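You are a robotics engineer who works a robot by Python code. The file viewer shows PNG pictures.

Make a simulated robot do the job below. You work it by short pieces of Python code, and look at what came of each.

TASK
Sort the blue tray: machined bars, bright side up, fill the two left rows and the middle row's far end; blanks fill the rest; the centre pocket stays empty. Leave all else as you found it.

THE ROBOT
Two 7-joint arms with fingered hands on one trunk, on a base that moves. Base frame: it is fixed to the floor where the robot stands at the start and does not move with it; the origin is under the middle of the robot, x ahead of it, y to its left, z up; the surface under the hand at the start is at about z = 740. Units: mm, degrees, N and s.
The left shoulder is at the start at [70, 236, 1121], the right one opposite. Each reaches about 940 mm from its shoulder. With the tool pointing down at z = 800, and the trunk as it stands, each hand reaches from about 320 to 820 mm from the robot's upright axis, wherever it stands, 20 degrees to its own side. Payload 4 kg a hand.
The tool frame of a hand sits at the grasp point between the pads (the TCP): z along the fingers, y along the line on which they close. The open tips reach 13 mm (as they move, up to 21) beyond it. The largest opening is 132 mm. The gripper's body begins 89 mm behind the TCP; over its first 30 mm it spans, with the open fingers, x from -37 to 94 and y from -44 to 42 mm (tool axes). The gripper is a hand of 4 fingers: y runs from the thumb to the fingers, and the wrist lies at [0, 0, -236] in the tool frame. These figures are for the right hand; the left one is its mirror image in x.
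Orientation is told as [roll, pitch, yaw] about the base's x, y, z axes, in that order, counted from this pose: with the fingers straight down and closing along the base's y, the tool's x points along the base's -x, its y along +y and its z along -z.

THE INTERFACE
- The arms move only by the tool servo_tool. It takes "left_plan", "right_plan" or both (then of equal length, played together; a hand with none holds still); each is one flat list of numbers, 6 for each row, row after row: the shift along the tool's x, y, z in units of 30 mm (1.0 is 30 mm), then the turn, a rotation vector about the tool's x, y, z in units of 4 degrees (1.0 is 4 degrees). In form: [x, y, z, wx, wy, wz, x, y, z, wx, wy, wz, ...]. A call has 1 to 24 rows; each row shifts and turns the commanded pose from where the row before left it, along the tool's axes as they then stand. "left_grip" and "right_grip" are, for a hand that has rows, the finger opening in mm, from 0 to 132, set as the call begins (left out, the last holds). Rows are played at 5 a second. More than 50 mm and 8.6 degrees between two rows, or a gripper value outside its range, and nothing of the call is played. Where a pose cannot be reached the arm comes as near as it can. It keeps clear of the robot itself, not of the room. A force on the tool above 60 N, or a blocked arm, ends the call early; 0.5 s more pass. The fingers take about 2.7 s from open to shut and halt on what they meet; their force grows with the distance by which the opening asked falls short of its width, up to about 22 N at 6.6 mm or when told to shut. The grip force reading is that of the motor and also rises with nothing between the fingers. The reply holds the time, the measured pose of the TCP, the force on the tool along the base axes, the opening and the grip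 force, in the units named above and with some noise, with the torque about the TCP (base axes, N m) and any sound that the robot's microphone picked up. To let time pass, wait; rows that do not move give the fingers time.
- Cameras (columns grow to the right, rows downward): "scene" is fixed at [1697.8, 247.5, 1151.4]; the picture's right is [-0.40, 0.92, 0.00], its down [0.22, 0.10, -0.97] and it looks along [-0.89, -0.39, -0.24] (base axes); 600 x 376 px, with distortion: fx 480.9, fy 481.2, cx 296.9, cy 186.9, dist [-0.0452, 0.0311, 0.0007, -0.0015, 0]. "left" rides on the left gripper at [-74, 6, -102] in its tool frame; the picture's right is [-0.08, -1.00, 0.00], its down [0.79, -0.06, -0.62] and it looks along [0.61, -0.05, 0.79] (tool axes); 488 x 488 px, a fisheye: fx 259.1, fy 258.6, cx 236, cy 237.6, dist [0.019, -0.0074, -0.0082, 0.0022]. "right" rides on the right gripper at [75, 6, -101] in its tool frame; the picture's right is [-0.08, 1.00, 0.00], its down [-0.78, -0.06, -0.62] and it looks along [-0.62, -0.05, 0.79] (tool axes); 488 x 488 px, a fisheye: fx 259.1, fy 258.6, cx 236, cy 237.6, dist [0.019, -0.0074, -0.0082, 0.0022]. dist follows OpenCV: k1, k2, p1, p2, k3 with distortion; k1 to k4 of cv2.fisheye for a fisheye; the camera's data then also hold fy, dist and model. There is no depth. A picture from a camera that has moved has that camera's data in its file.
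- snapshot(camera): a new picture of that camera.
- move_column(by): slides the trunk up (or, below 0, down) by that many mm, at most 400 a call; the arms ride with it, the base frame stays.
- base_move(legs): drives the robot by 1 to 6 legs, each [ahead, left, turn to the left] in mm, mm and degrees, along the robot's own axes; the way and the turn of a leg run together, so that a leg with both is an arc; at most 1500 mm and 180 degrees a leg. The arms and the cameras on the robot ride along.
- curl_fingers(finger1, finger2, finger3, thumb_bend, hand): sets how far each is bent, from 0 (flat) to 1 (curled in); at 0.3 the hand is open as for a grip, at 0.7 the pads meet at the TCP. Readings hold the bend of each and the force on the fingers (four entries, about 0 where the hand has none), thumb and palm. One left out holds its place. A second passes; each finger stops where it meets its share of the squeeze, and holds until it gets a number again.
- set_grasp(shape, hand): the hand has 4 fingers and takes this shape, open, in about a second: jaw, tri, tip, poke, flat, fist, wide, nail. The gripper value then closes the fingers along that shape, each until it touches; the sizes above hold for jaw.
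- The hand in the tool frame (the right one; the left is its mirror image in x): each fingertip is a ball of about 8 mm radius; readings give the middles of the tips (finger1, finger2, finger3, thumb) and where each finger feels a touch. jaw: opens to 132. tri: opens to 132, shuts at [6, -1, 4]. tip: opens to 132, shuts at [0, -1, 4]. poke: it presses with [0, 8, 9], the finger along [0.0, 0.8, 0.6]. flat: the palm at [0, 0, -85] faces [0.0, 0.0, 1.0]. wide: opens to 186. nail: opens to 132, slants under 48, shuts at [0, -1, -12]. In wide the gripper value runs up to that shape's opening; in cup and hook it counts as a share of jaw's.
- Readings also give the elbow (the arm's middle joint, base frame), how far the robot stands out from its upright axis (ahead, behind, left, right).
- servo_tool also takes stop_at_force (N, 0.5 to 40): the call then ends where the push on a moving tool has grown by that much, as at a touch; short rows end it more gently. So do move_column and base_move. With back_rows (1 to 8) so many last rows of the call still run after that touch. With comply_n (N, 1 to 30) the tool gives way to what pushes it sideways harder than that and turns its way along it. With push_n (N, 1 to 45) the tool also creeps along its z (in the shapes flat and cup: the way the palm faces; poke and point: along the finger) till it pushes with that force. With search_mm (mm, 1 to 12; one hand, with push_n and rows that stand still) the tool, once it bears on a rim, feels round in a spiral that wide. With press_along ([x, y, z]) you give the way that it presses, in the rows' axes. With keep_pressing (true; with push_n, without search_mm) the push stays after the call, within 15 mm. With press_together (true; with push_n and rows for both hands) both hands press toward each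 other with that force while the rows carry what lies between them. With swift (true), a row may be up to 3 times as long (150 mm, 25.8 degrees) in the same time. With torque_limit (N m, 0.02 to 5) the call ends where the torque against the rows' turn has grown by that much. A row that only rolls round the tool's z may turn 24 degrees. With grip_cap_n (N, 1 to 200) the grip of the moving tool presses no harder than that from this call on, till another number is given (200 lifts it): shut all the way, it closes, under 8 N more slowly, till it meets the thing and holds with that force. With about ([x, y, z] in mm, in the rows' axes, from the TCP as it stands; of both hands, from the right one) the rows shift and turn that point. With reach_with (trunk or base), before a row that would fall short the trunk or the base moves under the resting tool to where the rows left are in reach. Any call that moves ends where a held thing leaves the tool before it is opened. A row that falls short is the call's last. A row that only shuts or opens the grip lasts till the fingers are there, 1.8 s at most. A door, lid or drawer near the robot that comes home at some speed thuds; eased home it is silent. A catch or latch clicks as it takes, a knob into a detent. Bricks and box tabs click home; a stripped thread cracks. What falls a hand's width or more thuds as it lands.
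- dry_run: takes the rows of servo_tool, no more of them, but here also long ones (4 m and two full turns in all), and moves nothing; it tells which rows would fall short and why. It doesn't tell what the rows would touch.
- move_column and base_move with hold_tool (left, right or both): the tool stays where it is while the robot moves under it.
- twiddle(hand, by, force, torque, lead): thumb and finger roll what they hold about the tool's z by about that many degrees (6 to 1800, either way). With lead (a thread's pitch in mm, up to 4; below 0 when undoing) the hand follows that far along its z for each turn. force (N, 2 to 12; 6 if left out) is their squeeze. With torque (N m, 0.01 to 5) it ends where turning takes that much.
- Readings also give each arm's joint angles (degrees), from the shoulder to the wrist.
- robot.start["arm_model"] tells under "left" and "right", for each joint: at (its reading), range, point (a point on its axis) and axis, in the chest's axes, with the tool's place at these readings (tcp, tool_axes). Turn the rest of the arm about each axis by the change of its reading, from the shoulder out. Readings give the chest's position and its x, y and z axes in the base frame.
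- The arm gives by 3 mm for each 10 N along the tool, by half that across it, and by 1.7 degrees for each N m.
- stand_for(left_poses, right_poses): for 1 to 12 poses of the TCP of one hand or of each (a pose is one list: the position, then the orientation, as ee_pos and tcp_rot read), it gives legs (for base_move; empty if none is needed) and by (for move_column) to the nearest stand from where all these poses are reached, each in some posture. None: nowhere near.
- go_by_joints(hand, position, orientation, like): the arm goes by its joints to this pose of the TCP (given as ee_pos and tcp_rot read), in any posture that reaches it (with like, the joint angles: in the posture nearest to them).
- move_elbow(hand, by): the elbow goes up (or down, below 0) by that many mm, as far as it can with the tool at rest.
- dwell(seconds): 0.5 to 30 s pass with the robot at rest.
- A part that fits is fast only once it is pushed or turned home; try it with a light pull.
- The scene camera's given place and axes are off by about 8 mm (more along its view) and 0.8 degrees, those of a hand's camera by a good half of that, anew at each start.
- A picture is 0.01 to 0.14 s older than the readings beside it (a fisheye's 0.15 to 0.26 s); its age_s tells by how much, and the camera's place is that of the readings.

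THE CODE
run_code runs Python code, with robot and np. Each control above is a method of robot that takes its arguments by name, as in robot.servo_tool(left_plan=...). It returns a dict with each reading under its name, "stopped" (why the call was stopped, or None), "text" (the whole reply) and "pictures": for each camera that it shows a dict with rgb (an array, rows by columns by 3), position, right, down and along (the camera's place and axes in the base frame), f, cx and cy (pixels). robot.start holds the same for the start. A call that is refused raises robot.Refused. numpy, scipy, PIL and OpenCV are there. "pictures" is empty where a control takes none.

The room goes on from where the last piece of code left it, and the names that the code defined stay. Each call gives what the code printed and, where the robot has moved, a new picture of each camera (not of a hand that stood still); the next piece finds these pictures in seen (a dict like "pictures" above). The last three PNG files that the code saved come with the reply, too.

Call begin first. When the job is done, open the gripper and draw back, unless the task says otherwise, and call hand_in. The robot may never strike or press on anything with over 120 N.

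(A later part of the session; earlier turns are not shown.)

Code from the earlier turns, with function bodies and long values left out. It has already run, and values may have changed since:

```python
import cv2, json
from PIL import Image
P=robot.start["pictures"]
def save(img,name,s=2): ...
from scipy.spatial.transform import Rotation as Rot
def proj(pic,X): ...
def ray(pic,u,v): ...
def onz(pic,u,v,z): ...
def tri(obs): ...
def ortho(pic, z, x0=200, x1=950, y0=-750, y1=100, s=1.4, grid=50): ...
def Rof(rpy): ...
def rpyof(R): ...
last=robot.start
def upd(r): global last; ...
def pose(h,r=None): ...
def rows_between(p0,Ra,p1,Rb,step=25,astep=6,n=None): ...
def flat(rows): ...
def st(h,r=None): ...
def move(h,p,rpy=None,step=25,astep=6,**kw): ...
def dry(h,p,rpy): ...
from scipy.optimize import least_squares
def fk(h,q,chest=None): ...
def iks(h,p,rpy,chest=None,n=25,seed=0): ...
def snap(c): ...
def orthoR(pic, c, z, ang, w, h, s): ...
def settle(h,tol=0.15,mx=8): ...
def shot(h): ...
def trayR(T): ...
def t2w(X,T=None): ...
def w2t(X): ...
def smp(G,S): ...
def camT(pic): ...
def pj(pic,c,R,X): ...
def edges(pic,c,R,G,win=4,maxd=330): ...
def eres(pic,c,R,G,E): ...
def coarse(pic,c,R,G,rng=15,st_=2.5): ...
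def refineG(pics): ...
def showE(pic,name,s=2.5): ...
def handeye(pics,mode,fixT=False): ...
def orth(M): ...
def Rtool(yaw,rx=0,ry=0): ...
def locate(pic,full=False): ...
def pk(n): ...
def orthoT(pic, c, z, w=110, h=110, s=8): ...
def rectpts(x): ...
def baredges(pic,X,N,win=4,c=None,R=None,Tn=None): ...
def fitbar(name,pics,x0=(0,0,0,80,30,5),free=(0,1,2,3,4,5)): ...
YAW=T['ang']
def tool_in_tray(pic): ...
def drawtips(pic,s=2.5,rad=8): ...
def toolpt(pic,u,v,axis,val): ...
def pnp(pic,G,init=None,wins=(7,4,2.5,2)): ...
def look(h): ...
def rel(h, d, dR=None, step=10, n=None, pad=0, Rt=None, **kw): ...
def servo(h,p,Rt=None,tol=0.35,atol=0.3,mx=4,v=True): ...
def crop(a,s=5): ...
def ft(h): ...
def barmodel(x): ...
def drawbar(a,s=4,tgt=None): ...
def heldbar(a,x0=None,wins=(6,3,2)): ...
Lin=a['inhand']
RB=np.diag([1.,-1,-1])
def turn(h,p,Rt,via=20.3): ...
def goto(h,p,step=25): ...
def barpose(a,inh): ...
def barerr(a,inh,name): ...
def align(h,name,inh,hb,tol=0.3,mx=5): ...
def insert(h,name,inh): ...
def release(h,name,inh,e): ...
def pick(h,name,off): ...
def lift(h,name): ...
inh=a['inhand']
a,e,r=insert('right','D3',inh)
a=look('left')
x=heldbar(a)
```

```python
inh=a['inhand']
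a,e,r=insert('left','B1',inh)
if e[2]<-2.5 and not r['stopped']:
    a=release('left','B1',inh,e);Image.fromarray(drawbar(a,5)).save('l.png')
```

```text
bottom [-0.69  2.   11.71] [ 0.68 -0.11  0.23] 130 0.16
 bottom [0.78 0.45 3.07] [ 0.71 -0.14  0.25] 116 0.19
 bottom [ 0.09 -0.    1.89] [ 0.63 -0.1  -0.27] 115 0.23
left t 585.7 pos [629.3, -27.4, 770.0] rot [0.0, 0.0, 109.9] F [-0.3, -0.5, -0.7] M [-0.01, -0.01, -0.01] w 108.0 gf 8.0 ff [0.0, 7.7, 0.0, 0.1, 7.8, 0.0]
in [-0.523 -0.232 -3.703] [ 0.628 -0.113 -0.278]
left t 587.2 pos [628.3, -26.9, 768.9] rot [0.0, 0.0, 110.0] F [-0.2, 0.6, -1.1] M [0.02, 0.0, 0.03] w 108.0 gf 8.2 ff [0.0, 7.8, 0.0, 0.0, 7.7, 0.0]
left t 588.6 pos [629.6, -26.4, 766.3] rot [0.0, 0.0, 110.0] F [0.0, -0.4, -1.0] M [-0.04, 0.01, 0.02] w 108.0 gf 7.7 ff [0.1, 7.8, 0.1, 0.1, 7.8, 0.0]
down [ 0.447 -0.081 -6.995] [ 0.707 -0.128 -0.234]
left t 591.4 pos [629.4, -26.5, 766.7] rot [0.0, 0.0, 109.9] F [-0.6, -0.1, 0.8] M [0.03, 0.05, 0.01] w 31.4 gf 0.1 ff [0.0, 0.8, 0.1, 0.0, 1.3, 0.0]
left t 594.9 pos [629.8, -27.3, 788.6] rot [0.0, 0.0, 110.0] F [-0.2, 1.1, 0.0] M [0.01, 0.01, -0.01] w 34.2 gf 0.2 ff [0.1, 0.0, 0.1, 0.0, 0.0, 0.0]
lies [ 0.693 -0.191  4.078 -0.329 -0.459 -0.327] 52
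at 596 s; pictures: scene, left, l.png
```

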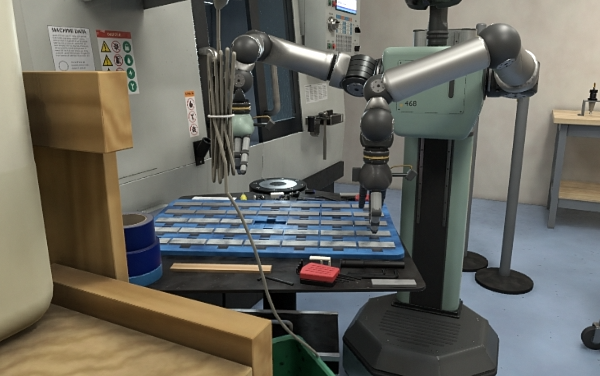

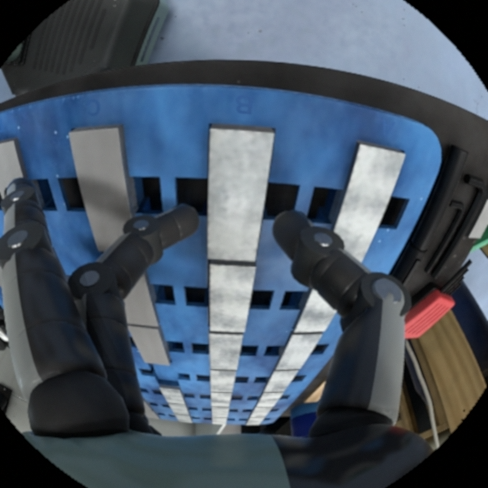

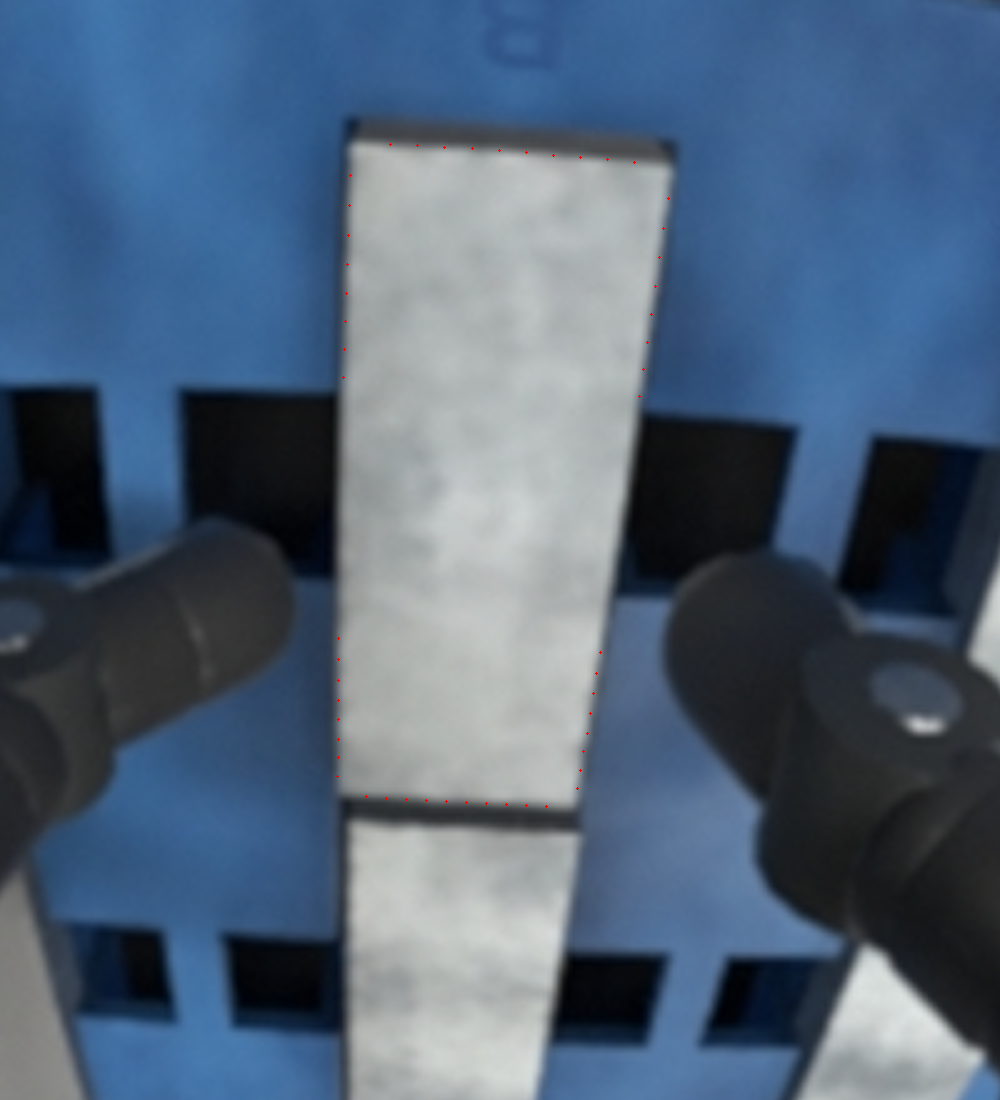

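```python
rel('left',[0,0,60],step=10)
move('left',[520,280,930],step=20)
upd(robot.set_grasp(shape='jaw',hand='left'));upd(robot.set_grasp(shape='jaw',hand='right'))
fin=[]
for p in [(130,-70,90),(130,70,90),(-20,70,90),(-20,-70,90),(-150,-100,70),(-150,100,70),(-250,70,70),(-250,-60,70),(-120,0,220)]:
    try: goto('right',np.array(p,float))
    except RuntimeError as ex: print(p,ex);continue
    fin.append(look('right'))
def fitbar6(name,pics):
    x=np.r_[pk(name)+[0,0,4.5],0,0,0];xi=x.copy()
    for w in(3,2):
        X,N,Tn=barmodel(x);Es=[baredges(p,X,N,w,Tn=Tn) for p in pics]
        def f(y):
            Xm=barmodel(y)[0]
            return np.concatenate([((pj(p,p['c'],p['R'],Xm[E[:,0].astype(int)])-E[:,1:3])*E[:,3:5]).sum(1)-0.15 for p,E in zip(pics,Es) if len(E)]+[(y-xi)*0.02])
        s=least_squares(f,x,loss='soft_l1',f_scale=0.3);x=s.x
    return (x-np.r_[pk(name),0,0,0]).round(1),len(s.fun)
for rw in 'ABCDE':
    for k in range(1,8):
        n=rw+str(k)
        if n!='C4': print(n,*fitbar6(n,fin))
Image.fromarray(orthoT(fin[-1],(0,0),4.5,460,700,1.7)).save('o.png')
print([ (p['tt']-w2t(p['tp'])).round(1) for p in fin])
```

```text
A1 [-0.3 -0.9  4.4  0.4 -0.3 -0.1] 134
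A2 [-0.4 -0.   4.3  0.6 -0.2  0.1] 164
A3 [-0.4 -0.3  4.7  0.7 -0.4 -0.1] 176
A4 [-0.6 -0.9  4.5  0.3 -0.3  0. ] 145
A5 [-0.4  0.1  4.6  1.  -0.5  0.1] 141
A6 [-1.1 -0.8  6.  -0.5  0.2  0. ] 92
A7 [-2.3 -0.7  7.  -0.6 -0.6 -0.5] 48
B1 [ 0.4 -0.1  4.6  0.6 -0.  -0.2] 154
B2 [-0.1  1.   4.6  0.6 -0.1 -0. ] 203
B3 [ 0.2  0.3  4.4  0.4 -0.4  0.3] 247
B4 [ 0.2  0.1  4.5  0.3 -0.4 -0.1] 208
B5 [-0.1 -0.3  4.6  0.5 -0.2 -0.2] 178
B6 [-0.2  0.3  5.3 -1.  -0.3  0.2] 102
B7 [-2.3 -0.1  7.3 -0.7 -1.  -0. ] 64
C1 [-0.2  0.1  4.6 -0.7 -0.   0.1] 185
C2 [ 0.2  0.3  4.5 -0.6 -0.   0. ] 254
C3 [ 0.1 -1.   4.5 -0.9 -0.4  0.1] 293
C5 [ 0.3  0.3  4.6 -0.6 -0.3  0. ] 203
C6 [-0.1  0.   4.6 -0.6 -0.3 -0.2] 158
C7 [-0.7 -0.3  4.6 -0.8 -0.1  0.3] 91
D1 [-0.3  1.1  4.6 -1.4 -0.1  0. ] 173
D2 [-0.3 -0.9  4.6 -2.  -0.1  0. ] 205
D3 [ 0.9  0.6  4.5 -1.3 -0.4  0. ] 254
D4 [-0.3  0.3  4.4 -1.6 -0.2 -0.1] 208
D5 [-0.3  0.   4.4 -1.5 -0.2  0.4] 190
D6 [-0.5 -0.3  4.7 -1.7 -0.4  0. ] 119
D7 [-0.9  0.3  5.1 -2.8 -0.2 -0.4] 73
E1 [-0.3  0.   4.4 -1.1 -0.4  0.2] 118
E2 [ 0.2  0.2  4.6 -1.1 -0.2  0.1] 166
E3 [ 0.3  0.3  4.5 -1.5 -0.6  0.5] 149
E4 [-0.3 -0.   4.3 -1.7 -0.5  0.3] 148
E5 [-0.1 -0.2  4.7 -1.7 -0.7  0.1] 140
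E6 [-0.3  0.8  5.7 -0.9  0.   0.3] 91
E7 [-3.3  1.6  8.5  0.4 -1.   0.5] 48
[array([-1. , -0. ,  0.1]), array([1.1, 0.3, 0.4]), array([-0.7,  0.1,  0.6]), array([-0.6, -0.5,  0.6]), array([ 0.1, -0.4,  0.1]), array([-0. ,  0.4,  0.6]), array([ 0.6, -0.5,  0.9]), array([-0.1,  1.8,  1. ]), array([ 3.7,  4.6, -1.3])]
at 633 s; pictures: scene, right, left, o.png
```

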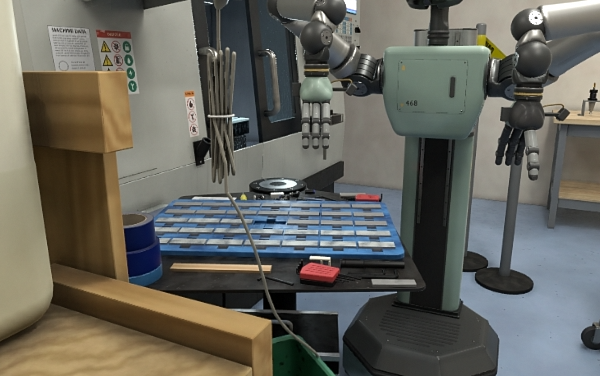

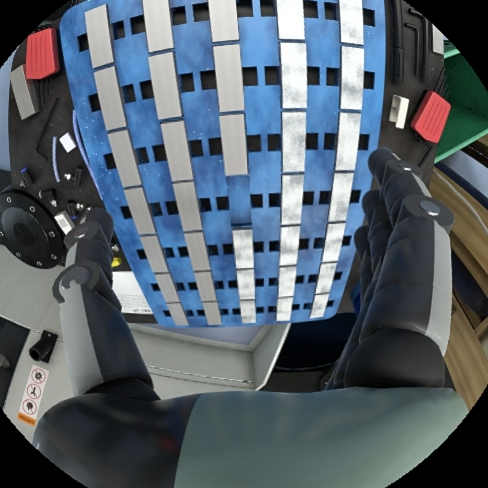

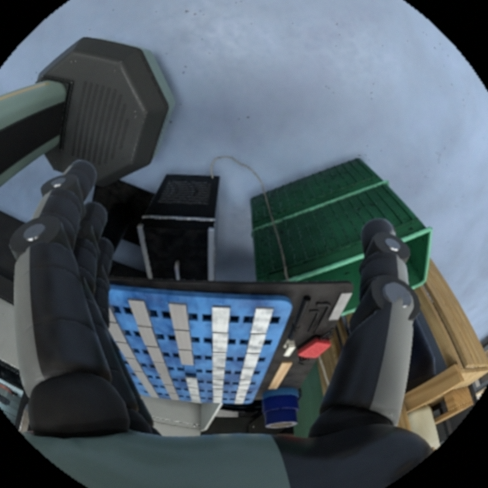

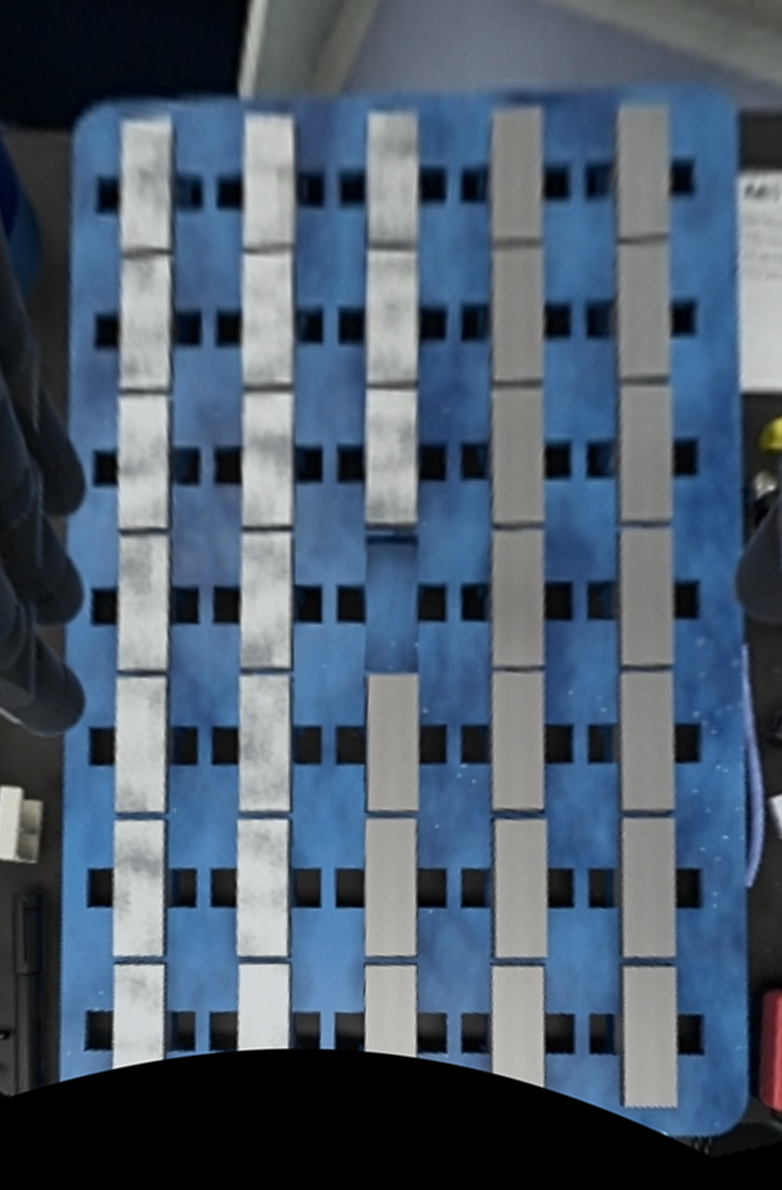

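```python
f2=[]
for p in [(230,80,80),(240,-90,80)]:
    try: goto('right',np.array(p,float))
    except RuntimeError as ex: print(p,ex);continue
    f2.append(look('right'))
turn('right',np.array([170,-70,90.]),RB);f2.append(look('right'))
for p in [(170,70,90)]:
    try: goto('right',np.array(p,float))
    except RuntimeError as ex: print(p,ex);continue
    f2.append(look('right'))
print([(len(p['E']),round(p['rms'],2)) for p in f2])
for rw in 'ABCDE':
    for k in (6,7):
        n=rw+str(k);print(n,*fitbar6(n,f2+fin[:2]))
```

```text
(230, 80, 80) right hand would fall short: row 10, 11, 12 (row 10: joint 3 at its end (1 is at the shoulder); short by 12.0 mm and 0.0 degrees; another posture of the arm reaches the last pose; with reach_with the robot looks for a place from which the rows are in reach)
(170, 70, 90) right hand would fall short: row 12 (row 12: joint 3 at its end (1 is at the shoulder); short by 9.0 mm and 0.0 degrees; another posture of the arm reaches the last pose; with reach_with the robot looks for a place from which the rows are in reach)
[(169, np.float64(0.13)), (322, np.float64(0.15))]
A6 [-0.5 -0.4  4.7  0.1 -0.4 -0.1] 82
A7 [-0.6  0.1  5.   0.6 -0.4 -0.4] 60
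B6 [ 0.3  0.3  4.5  0.8 -0.3  0.1] 147
B7 [-0.6 -0.1  4.7  0.8 -0.1  0. ] 112
C6 [-0.1 -0.   4.6  0.3 -0.2 -0.3] 214
C7 [-0.5 -0.4  4.6 -0.1 -0.3  0.2] 179
D6 [-0.4 -0.3  4.7 -1.4 -0.3 -0. ] 180
D7 [-0.4  0.2  4.7 -1.3 -0.5 -0.3] 137
E6 [ 0.3  0.4  4.6 -1.2 -0.4  0.4] 172
E7 [-0.5 -0.   4.8 -1.7 -0.6  0.2] 131
at 647 s; pictures: scene, right
```

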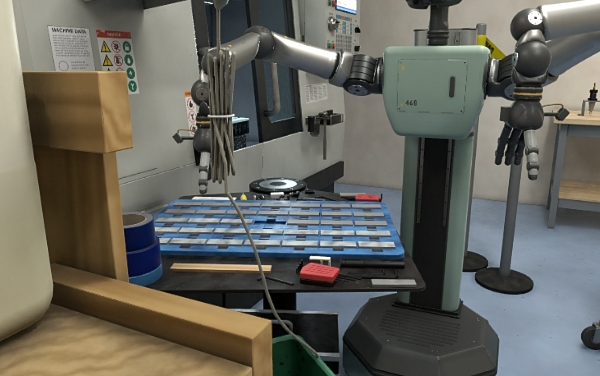

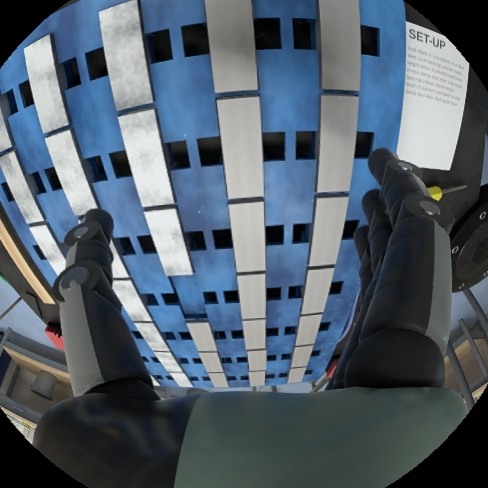

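```python
print(dry('right',[500,-370,945],[0,0,0]).split('\n')[0])
move('right',[500,-370,945],[0,0,0]);st('right')
r=upd(robot.base_move(legs=[[-78,-25,0]]));print(r['robot x, y, heading'])
a=shot('right');S3=snap('scene');st('right');st('left')
Image.fromarray(np.vstack([cv2.resize(s['rgb'][160:310,110:440],None,fx=4,fy=4,interpolation=cv2.INTER_CUBIC) for s in (P['scene'],S3)])).save('cmp.png')
Image.fromarray(np.hstack([ortho(p,745,x0=200,x1=600,y0=-720,y1=-40,s=1.2,grid=50) for p in (P['right'],a)])).save('cmp2.png')
```

```text
every row is in reach
right t 651.4 pos [497.7, -369.3, 945.5] rot [-0.2, -0.1, 0.4] F [0.3, 0.2, 0.6] M [-0.01, 0.0, 0.03] w 130.9 gf 0.1 ff [0.0, 0.1, 0.1, 0.0, 0.0, 0.1]
[2.5, 2.5, 0.1]
right t 654.6 pos [420.0, -393.7, 944.2] rot [-0.1, -0.1, 0.7] F [-0.1, 0.0, -0.5] M [0.01, 0.02, -0.01] w 130.9 gf 0.0 ff [0.0, 0.0, 0.1, 0.1, 0.1, 0.0]
left t 654.6 pos [443.1, 255.6, 929.7] rot [0.2, 0.1, 110.0] F [0.0, 0.2, -0.1] M [-0.01, -0.01, 0.0] w 131.9 gf 0.0 ff [0.0, 0.0, 0.0, 0.1, 0.0, 0.0]
at 655 s; pictures: scene, right, left, cmp.png, cmp2.png
```

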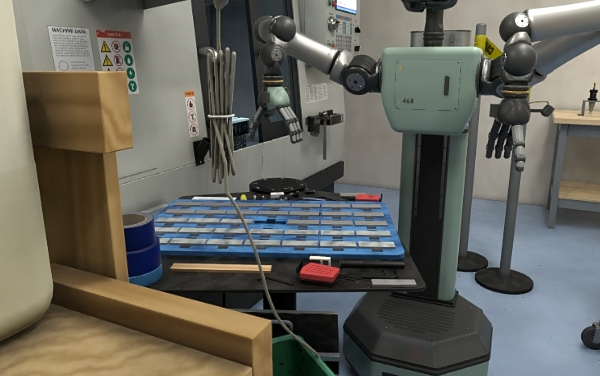

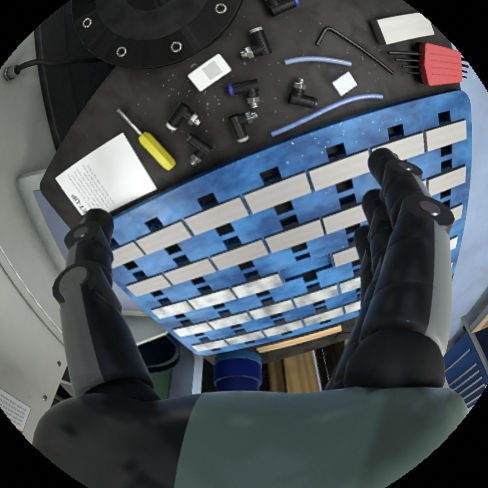

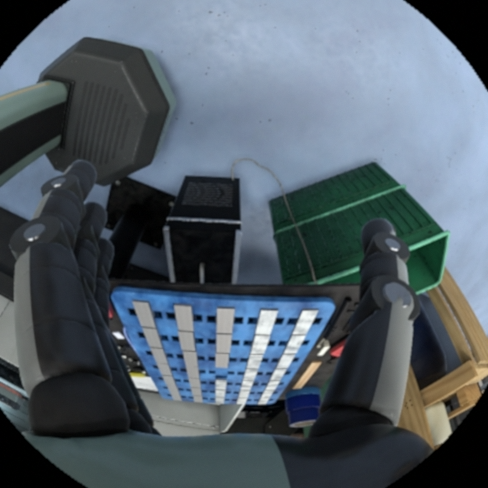

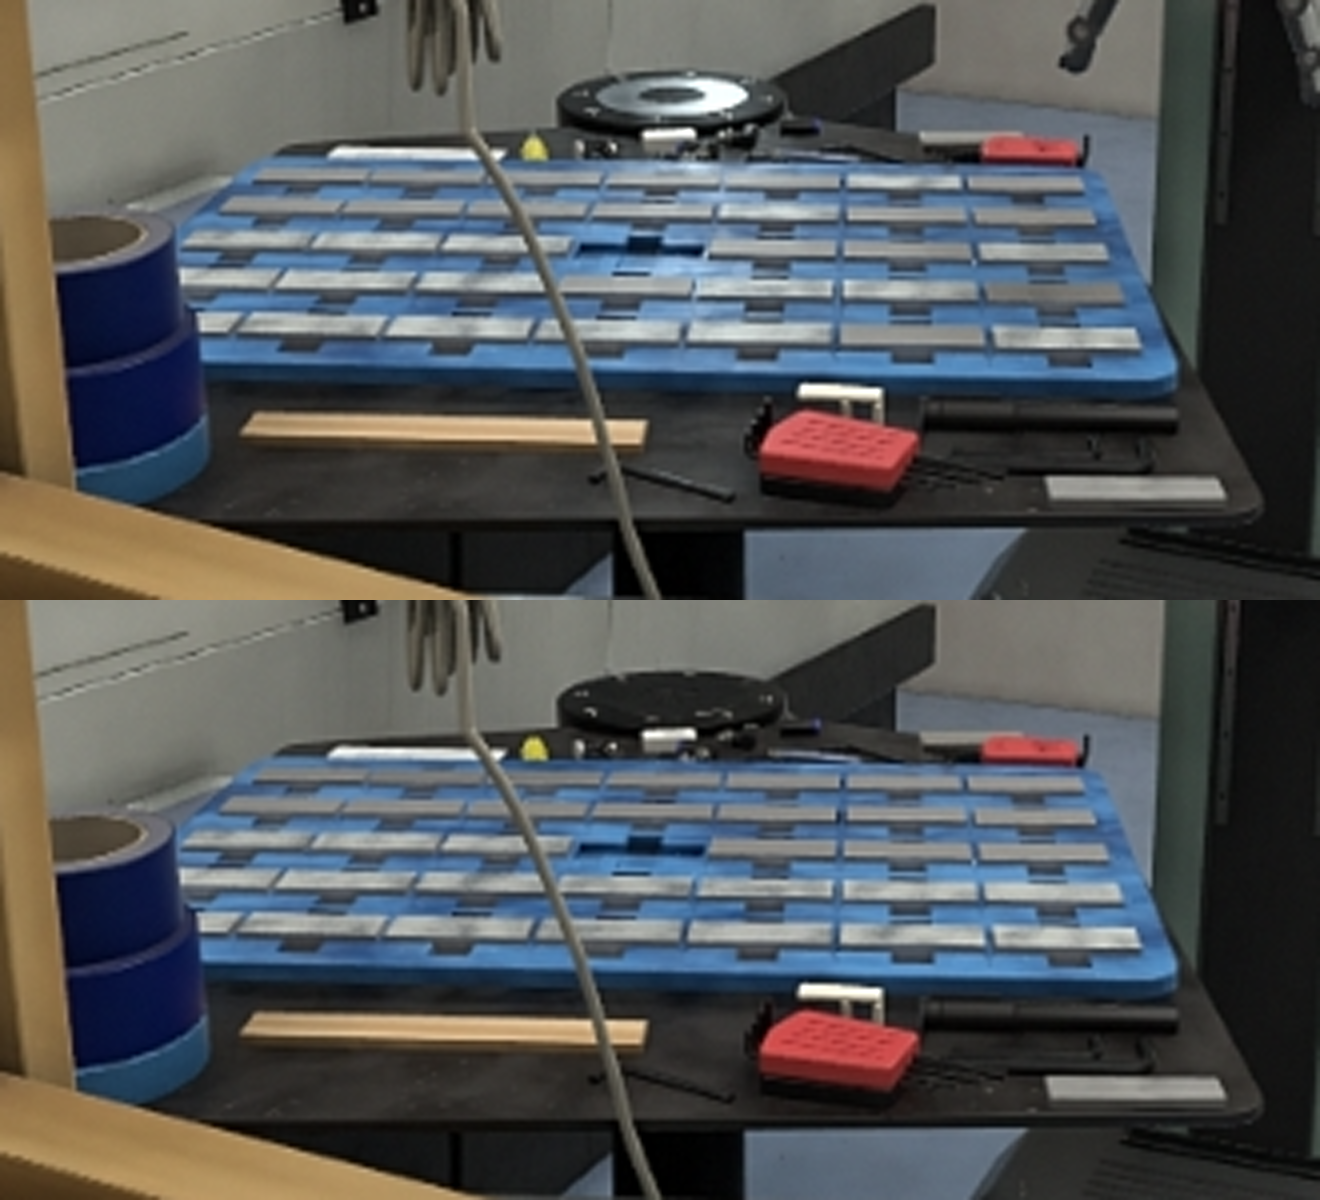

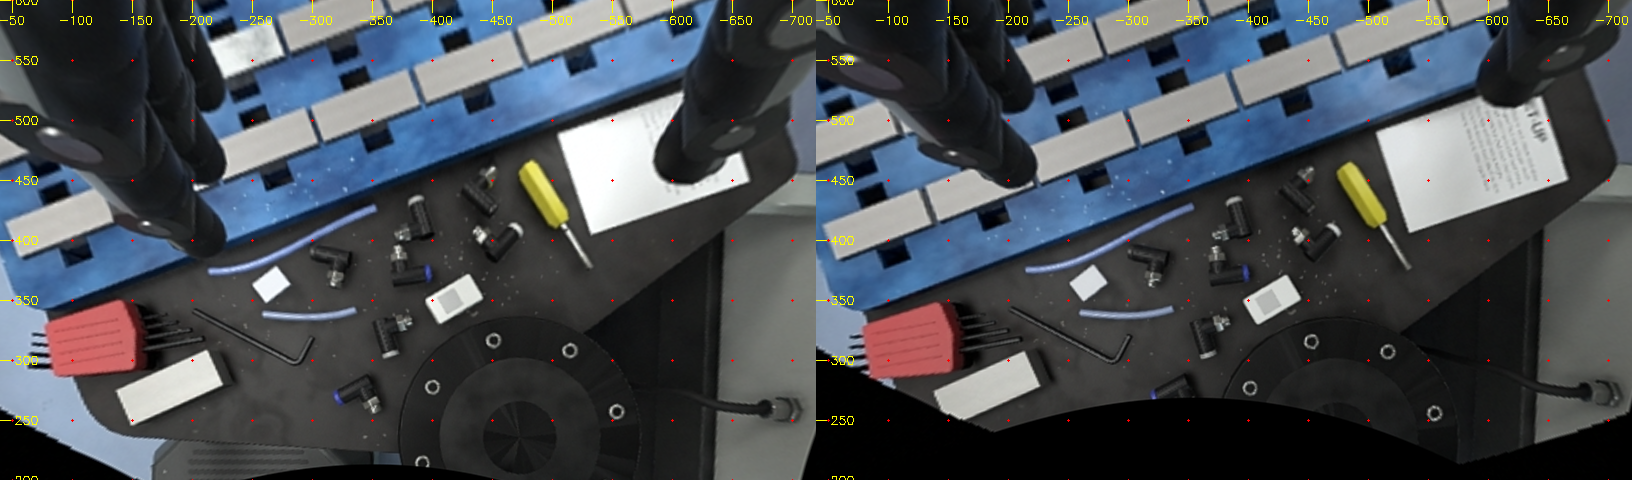

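Request:
hand_in()

```text
Handed in.
```

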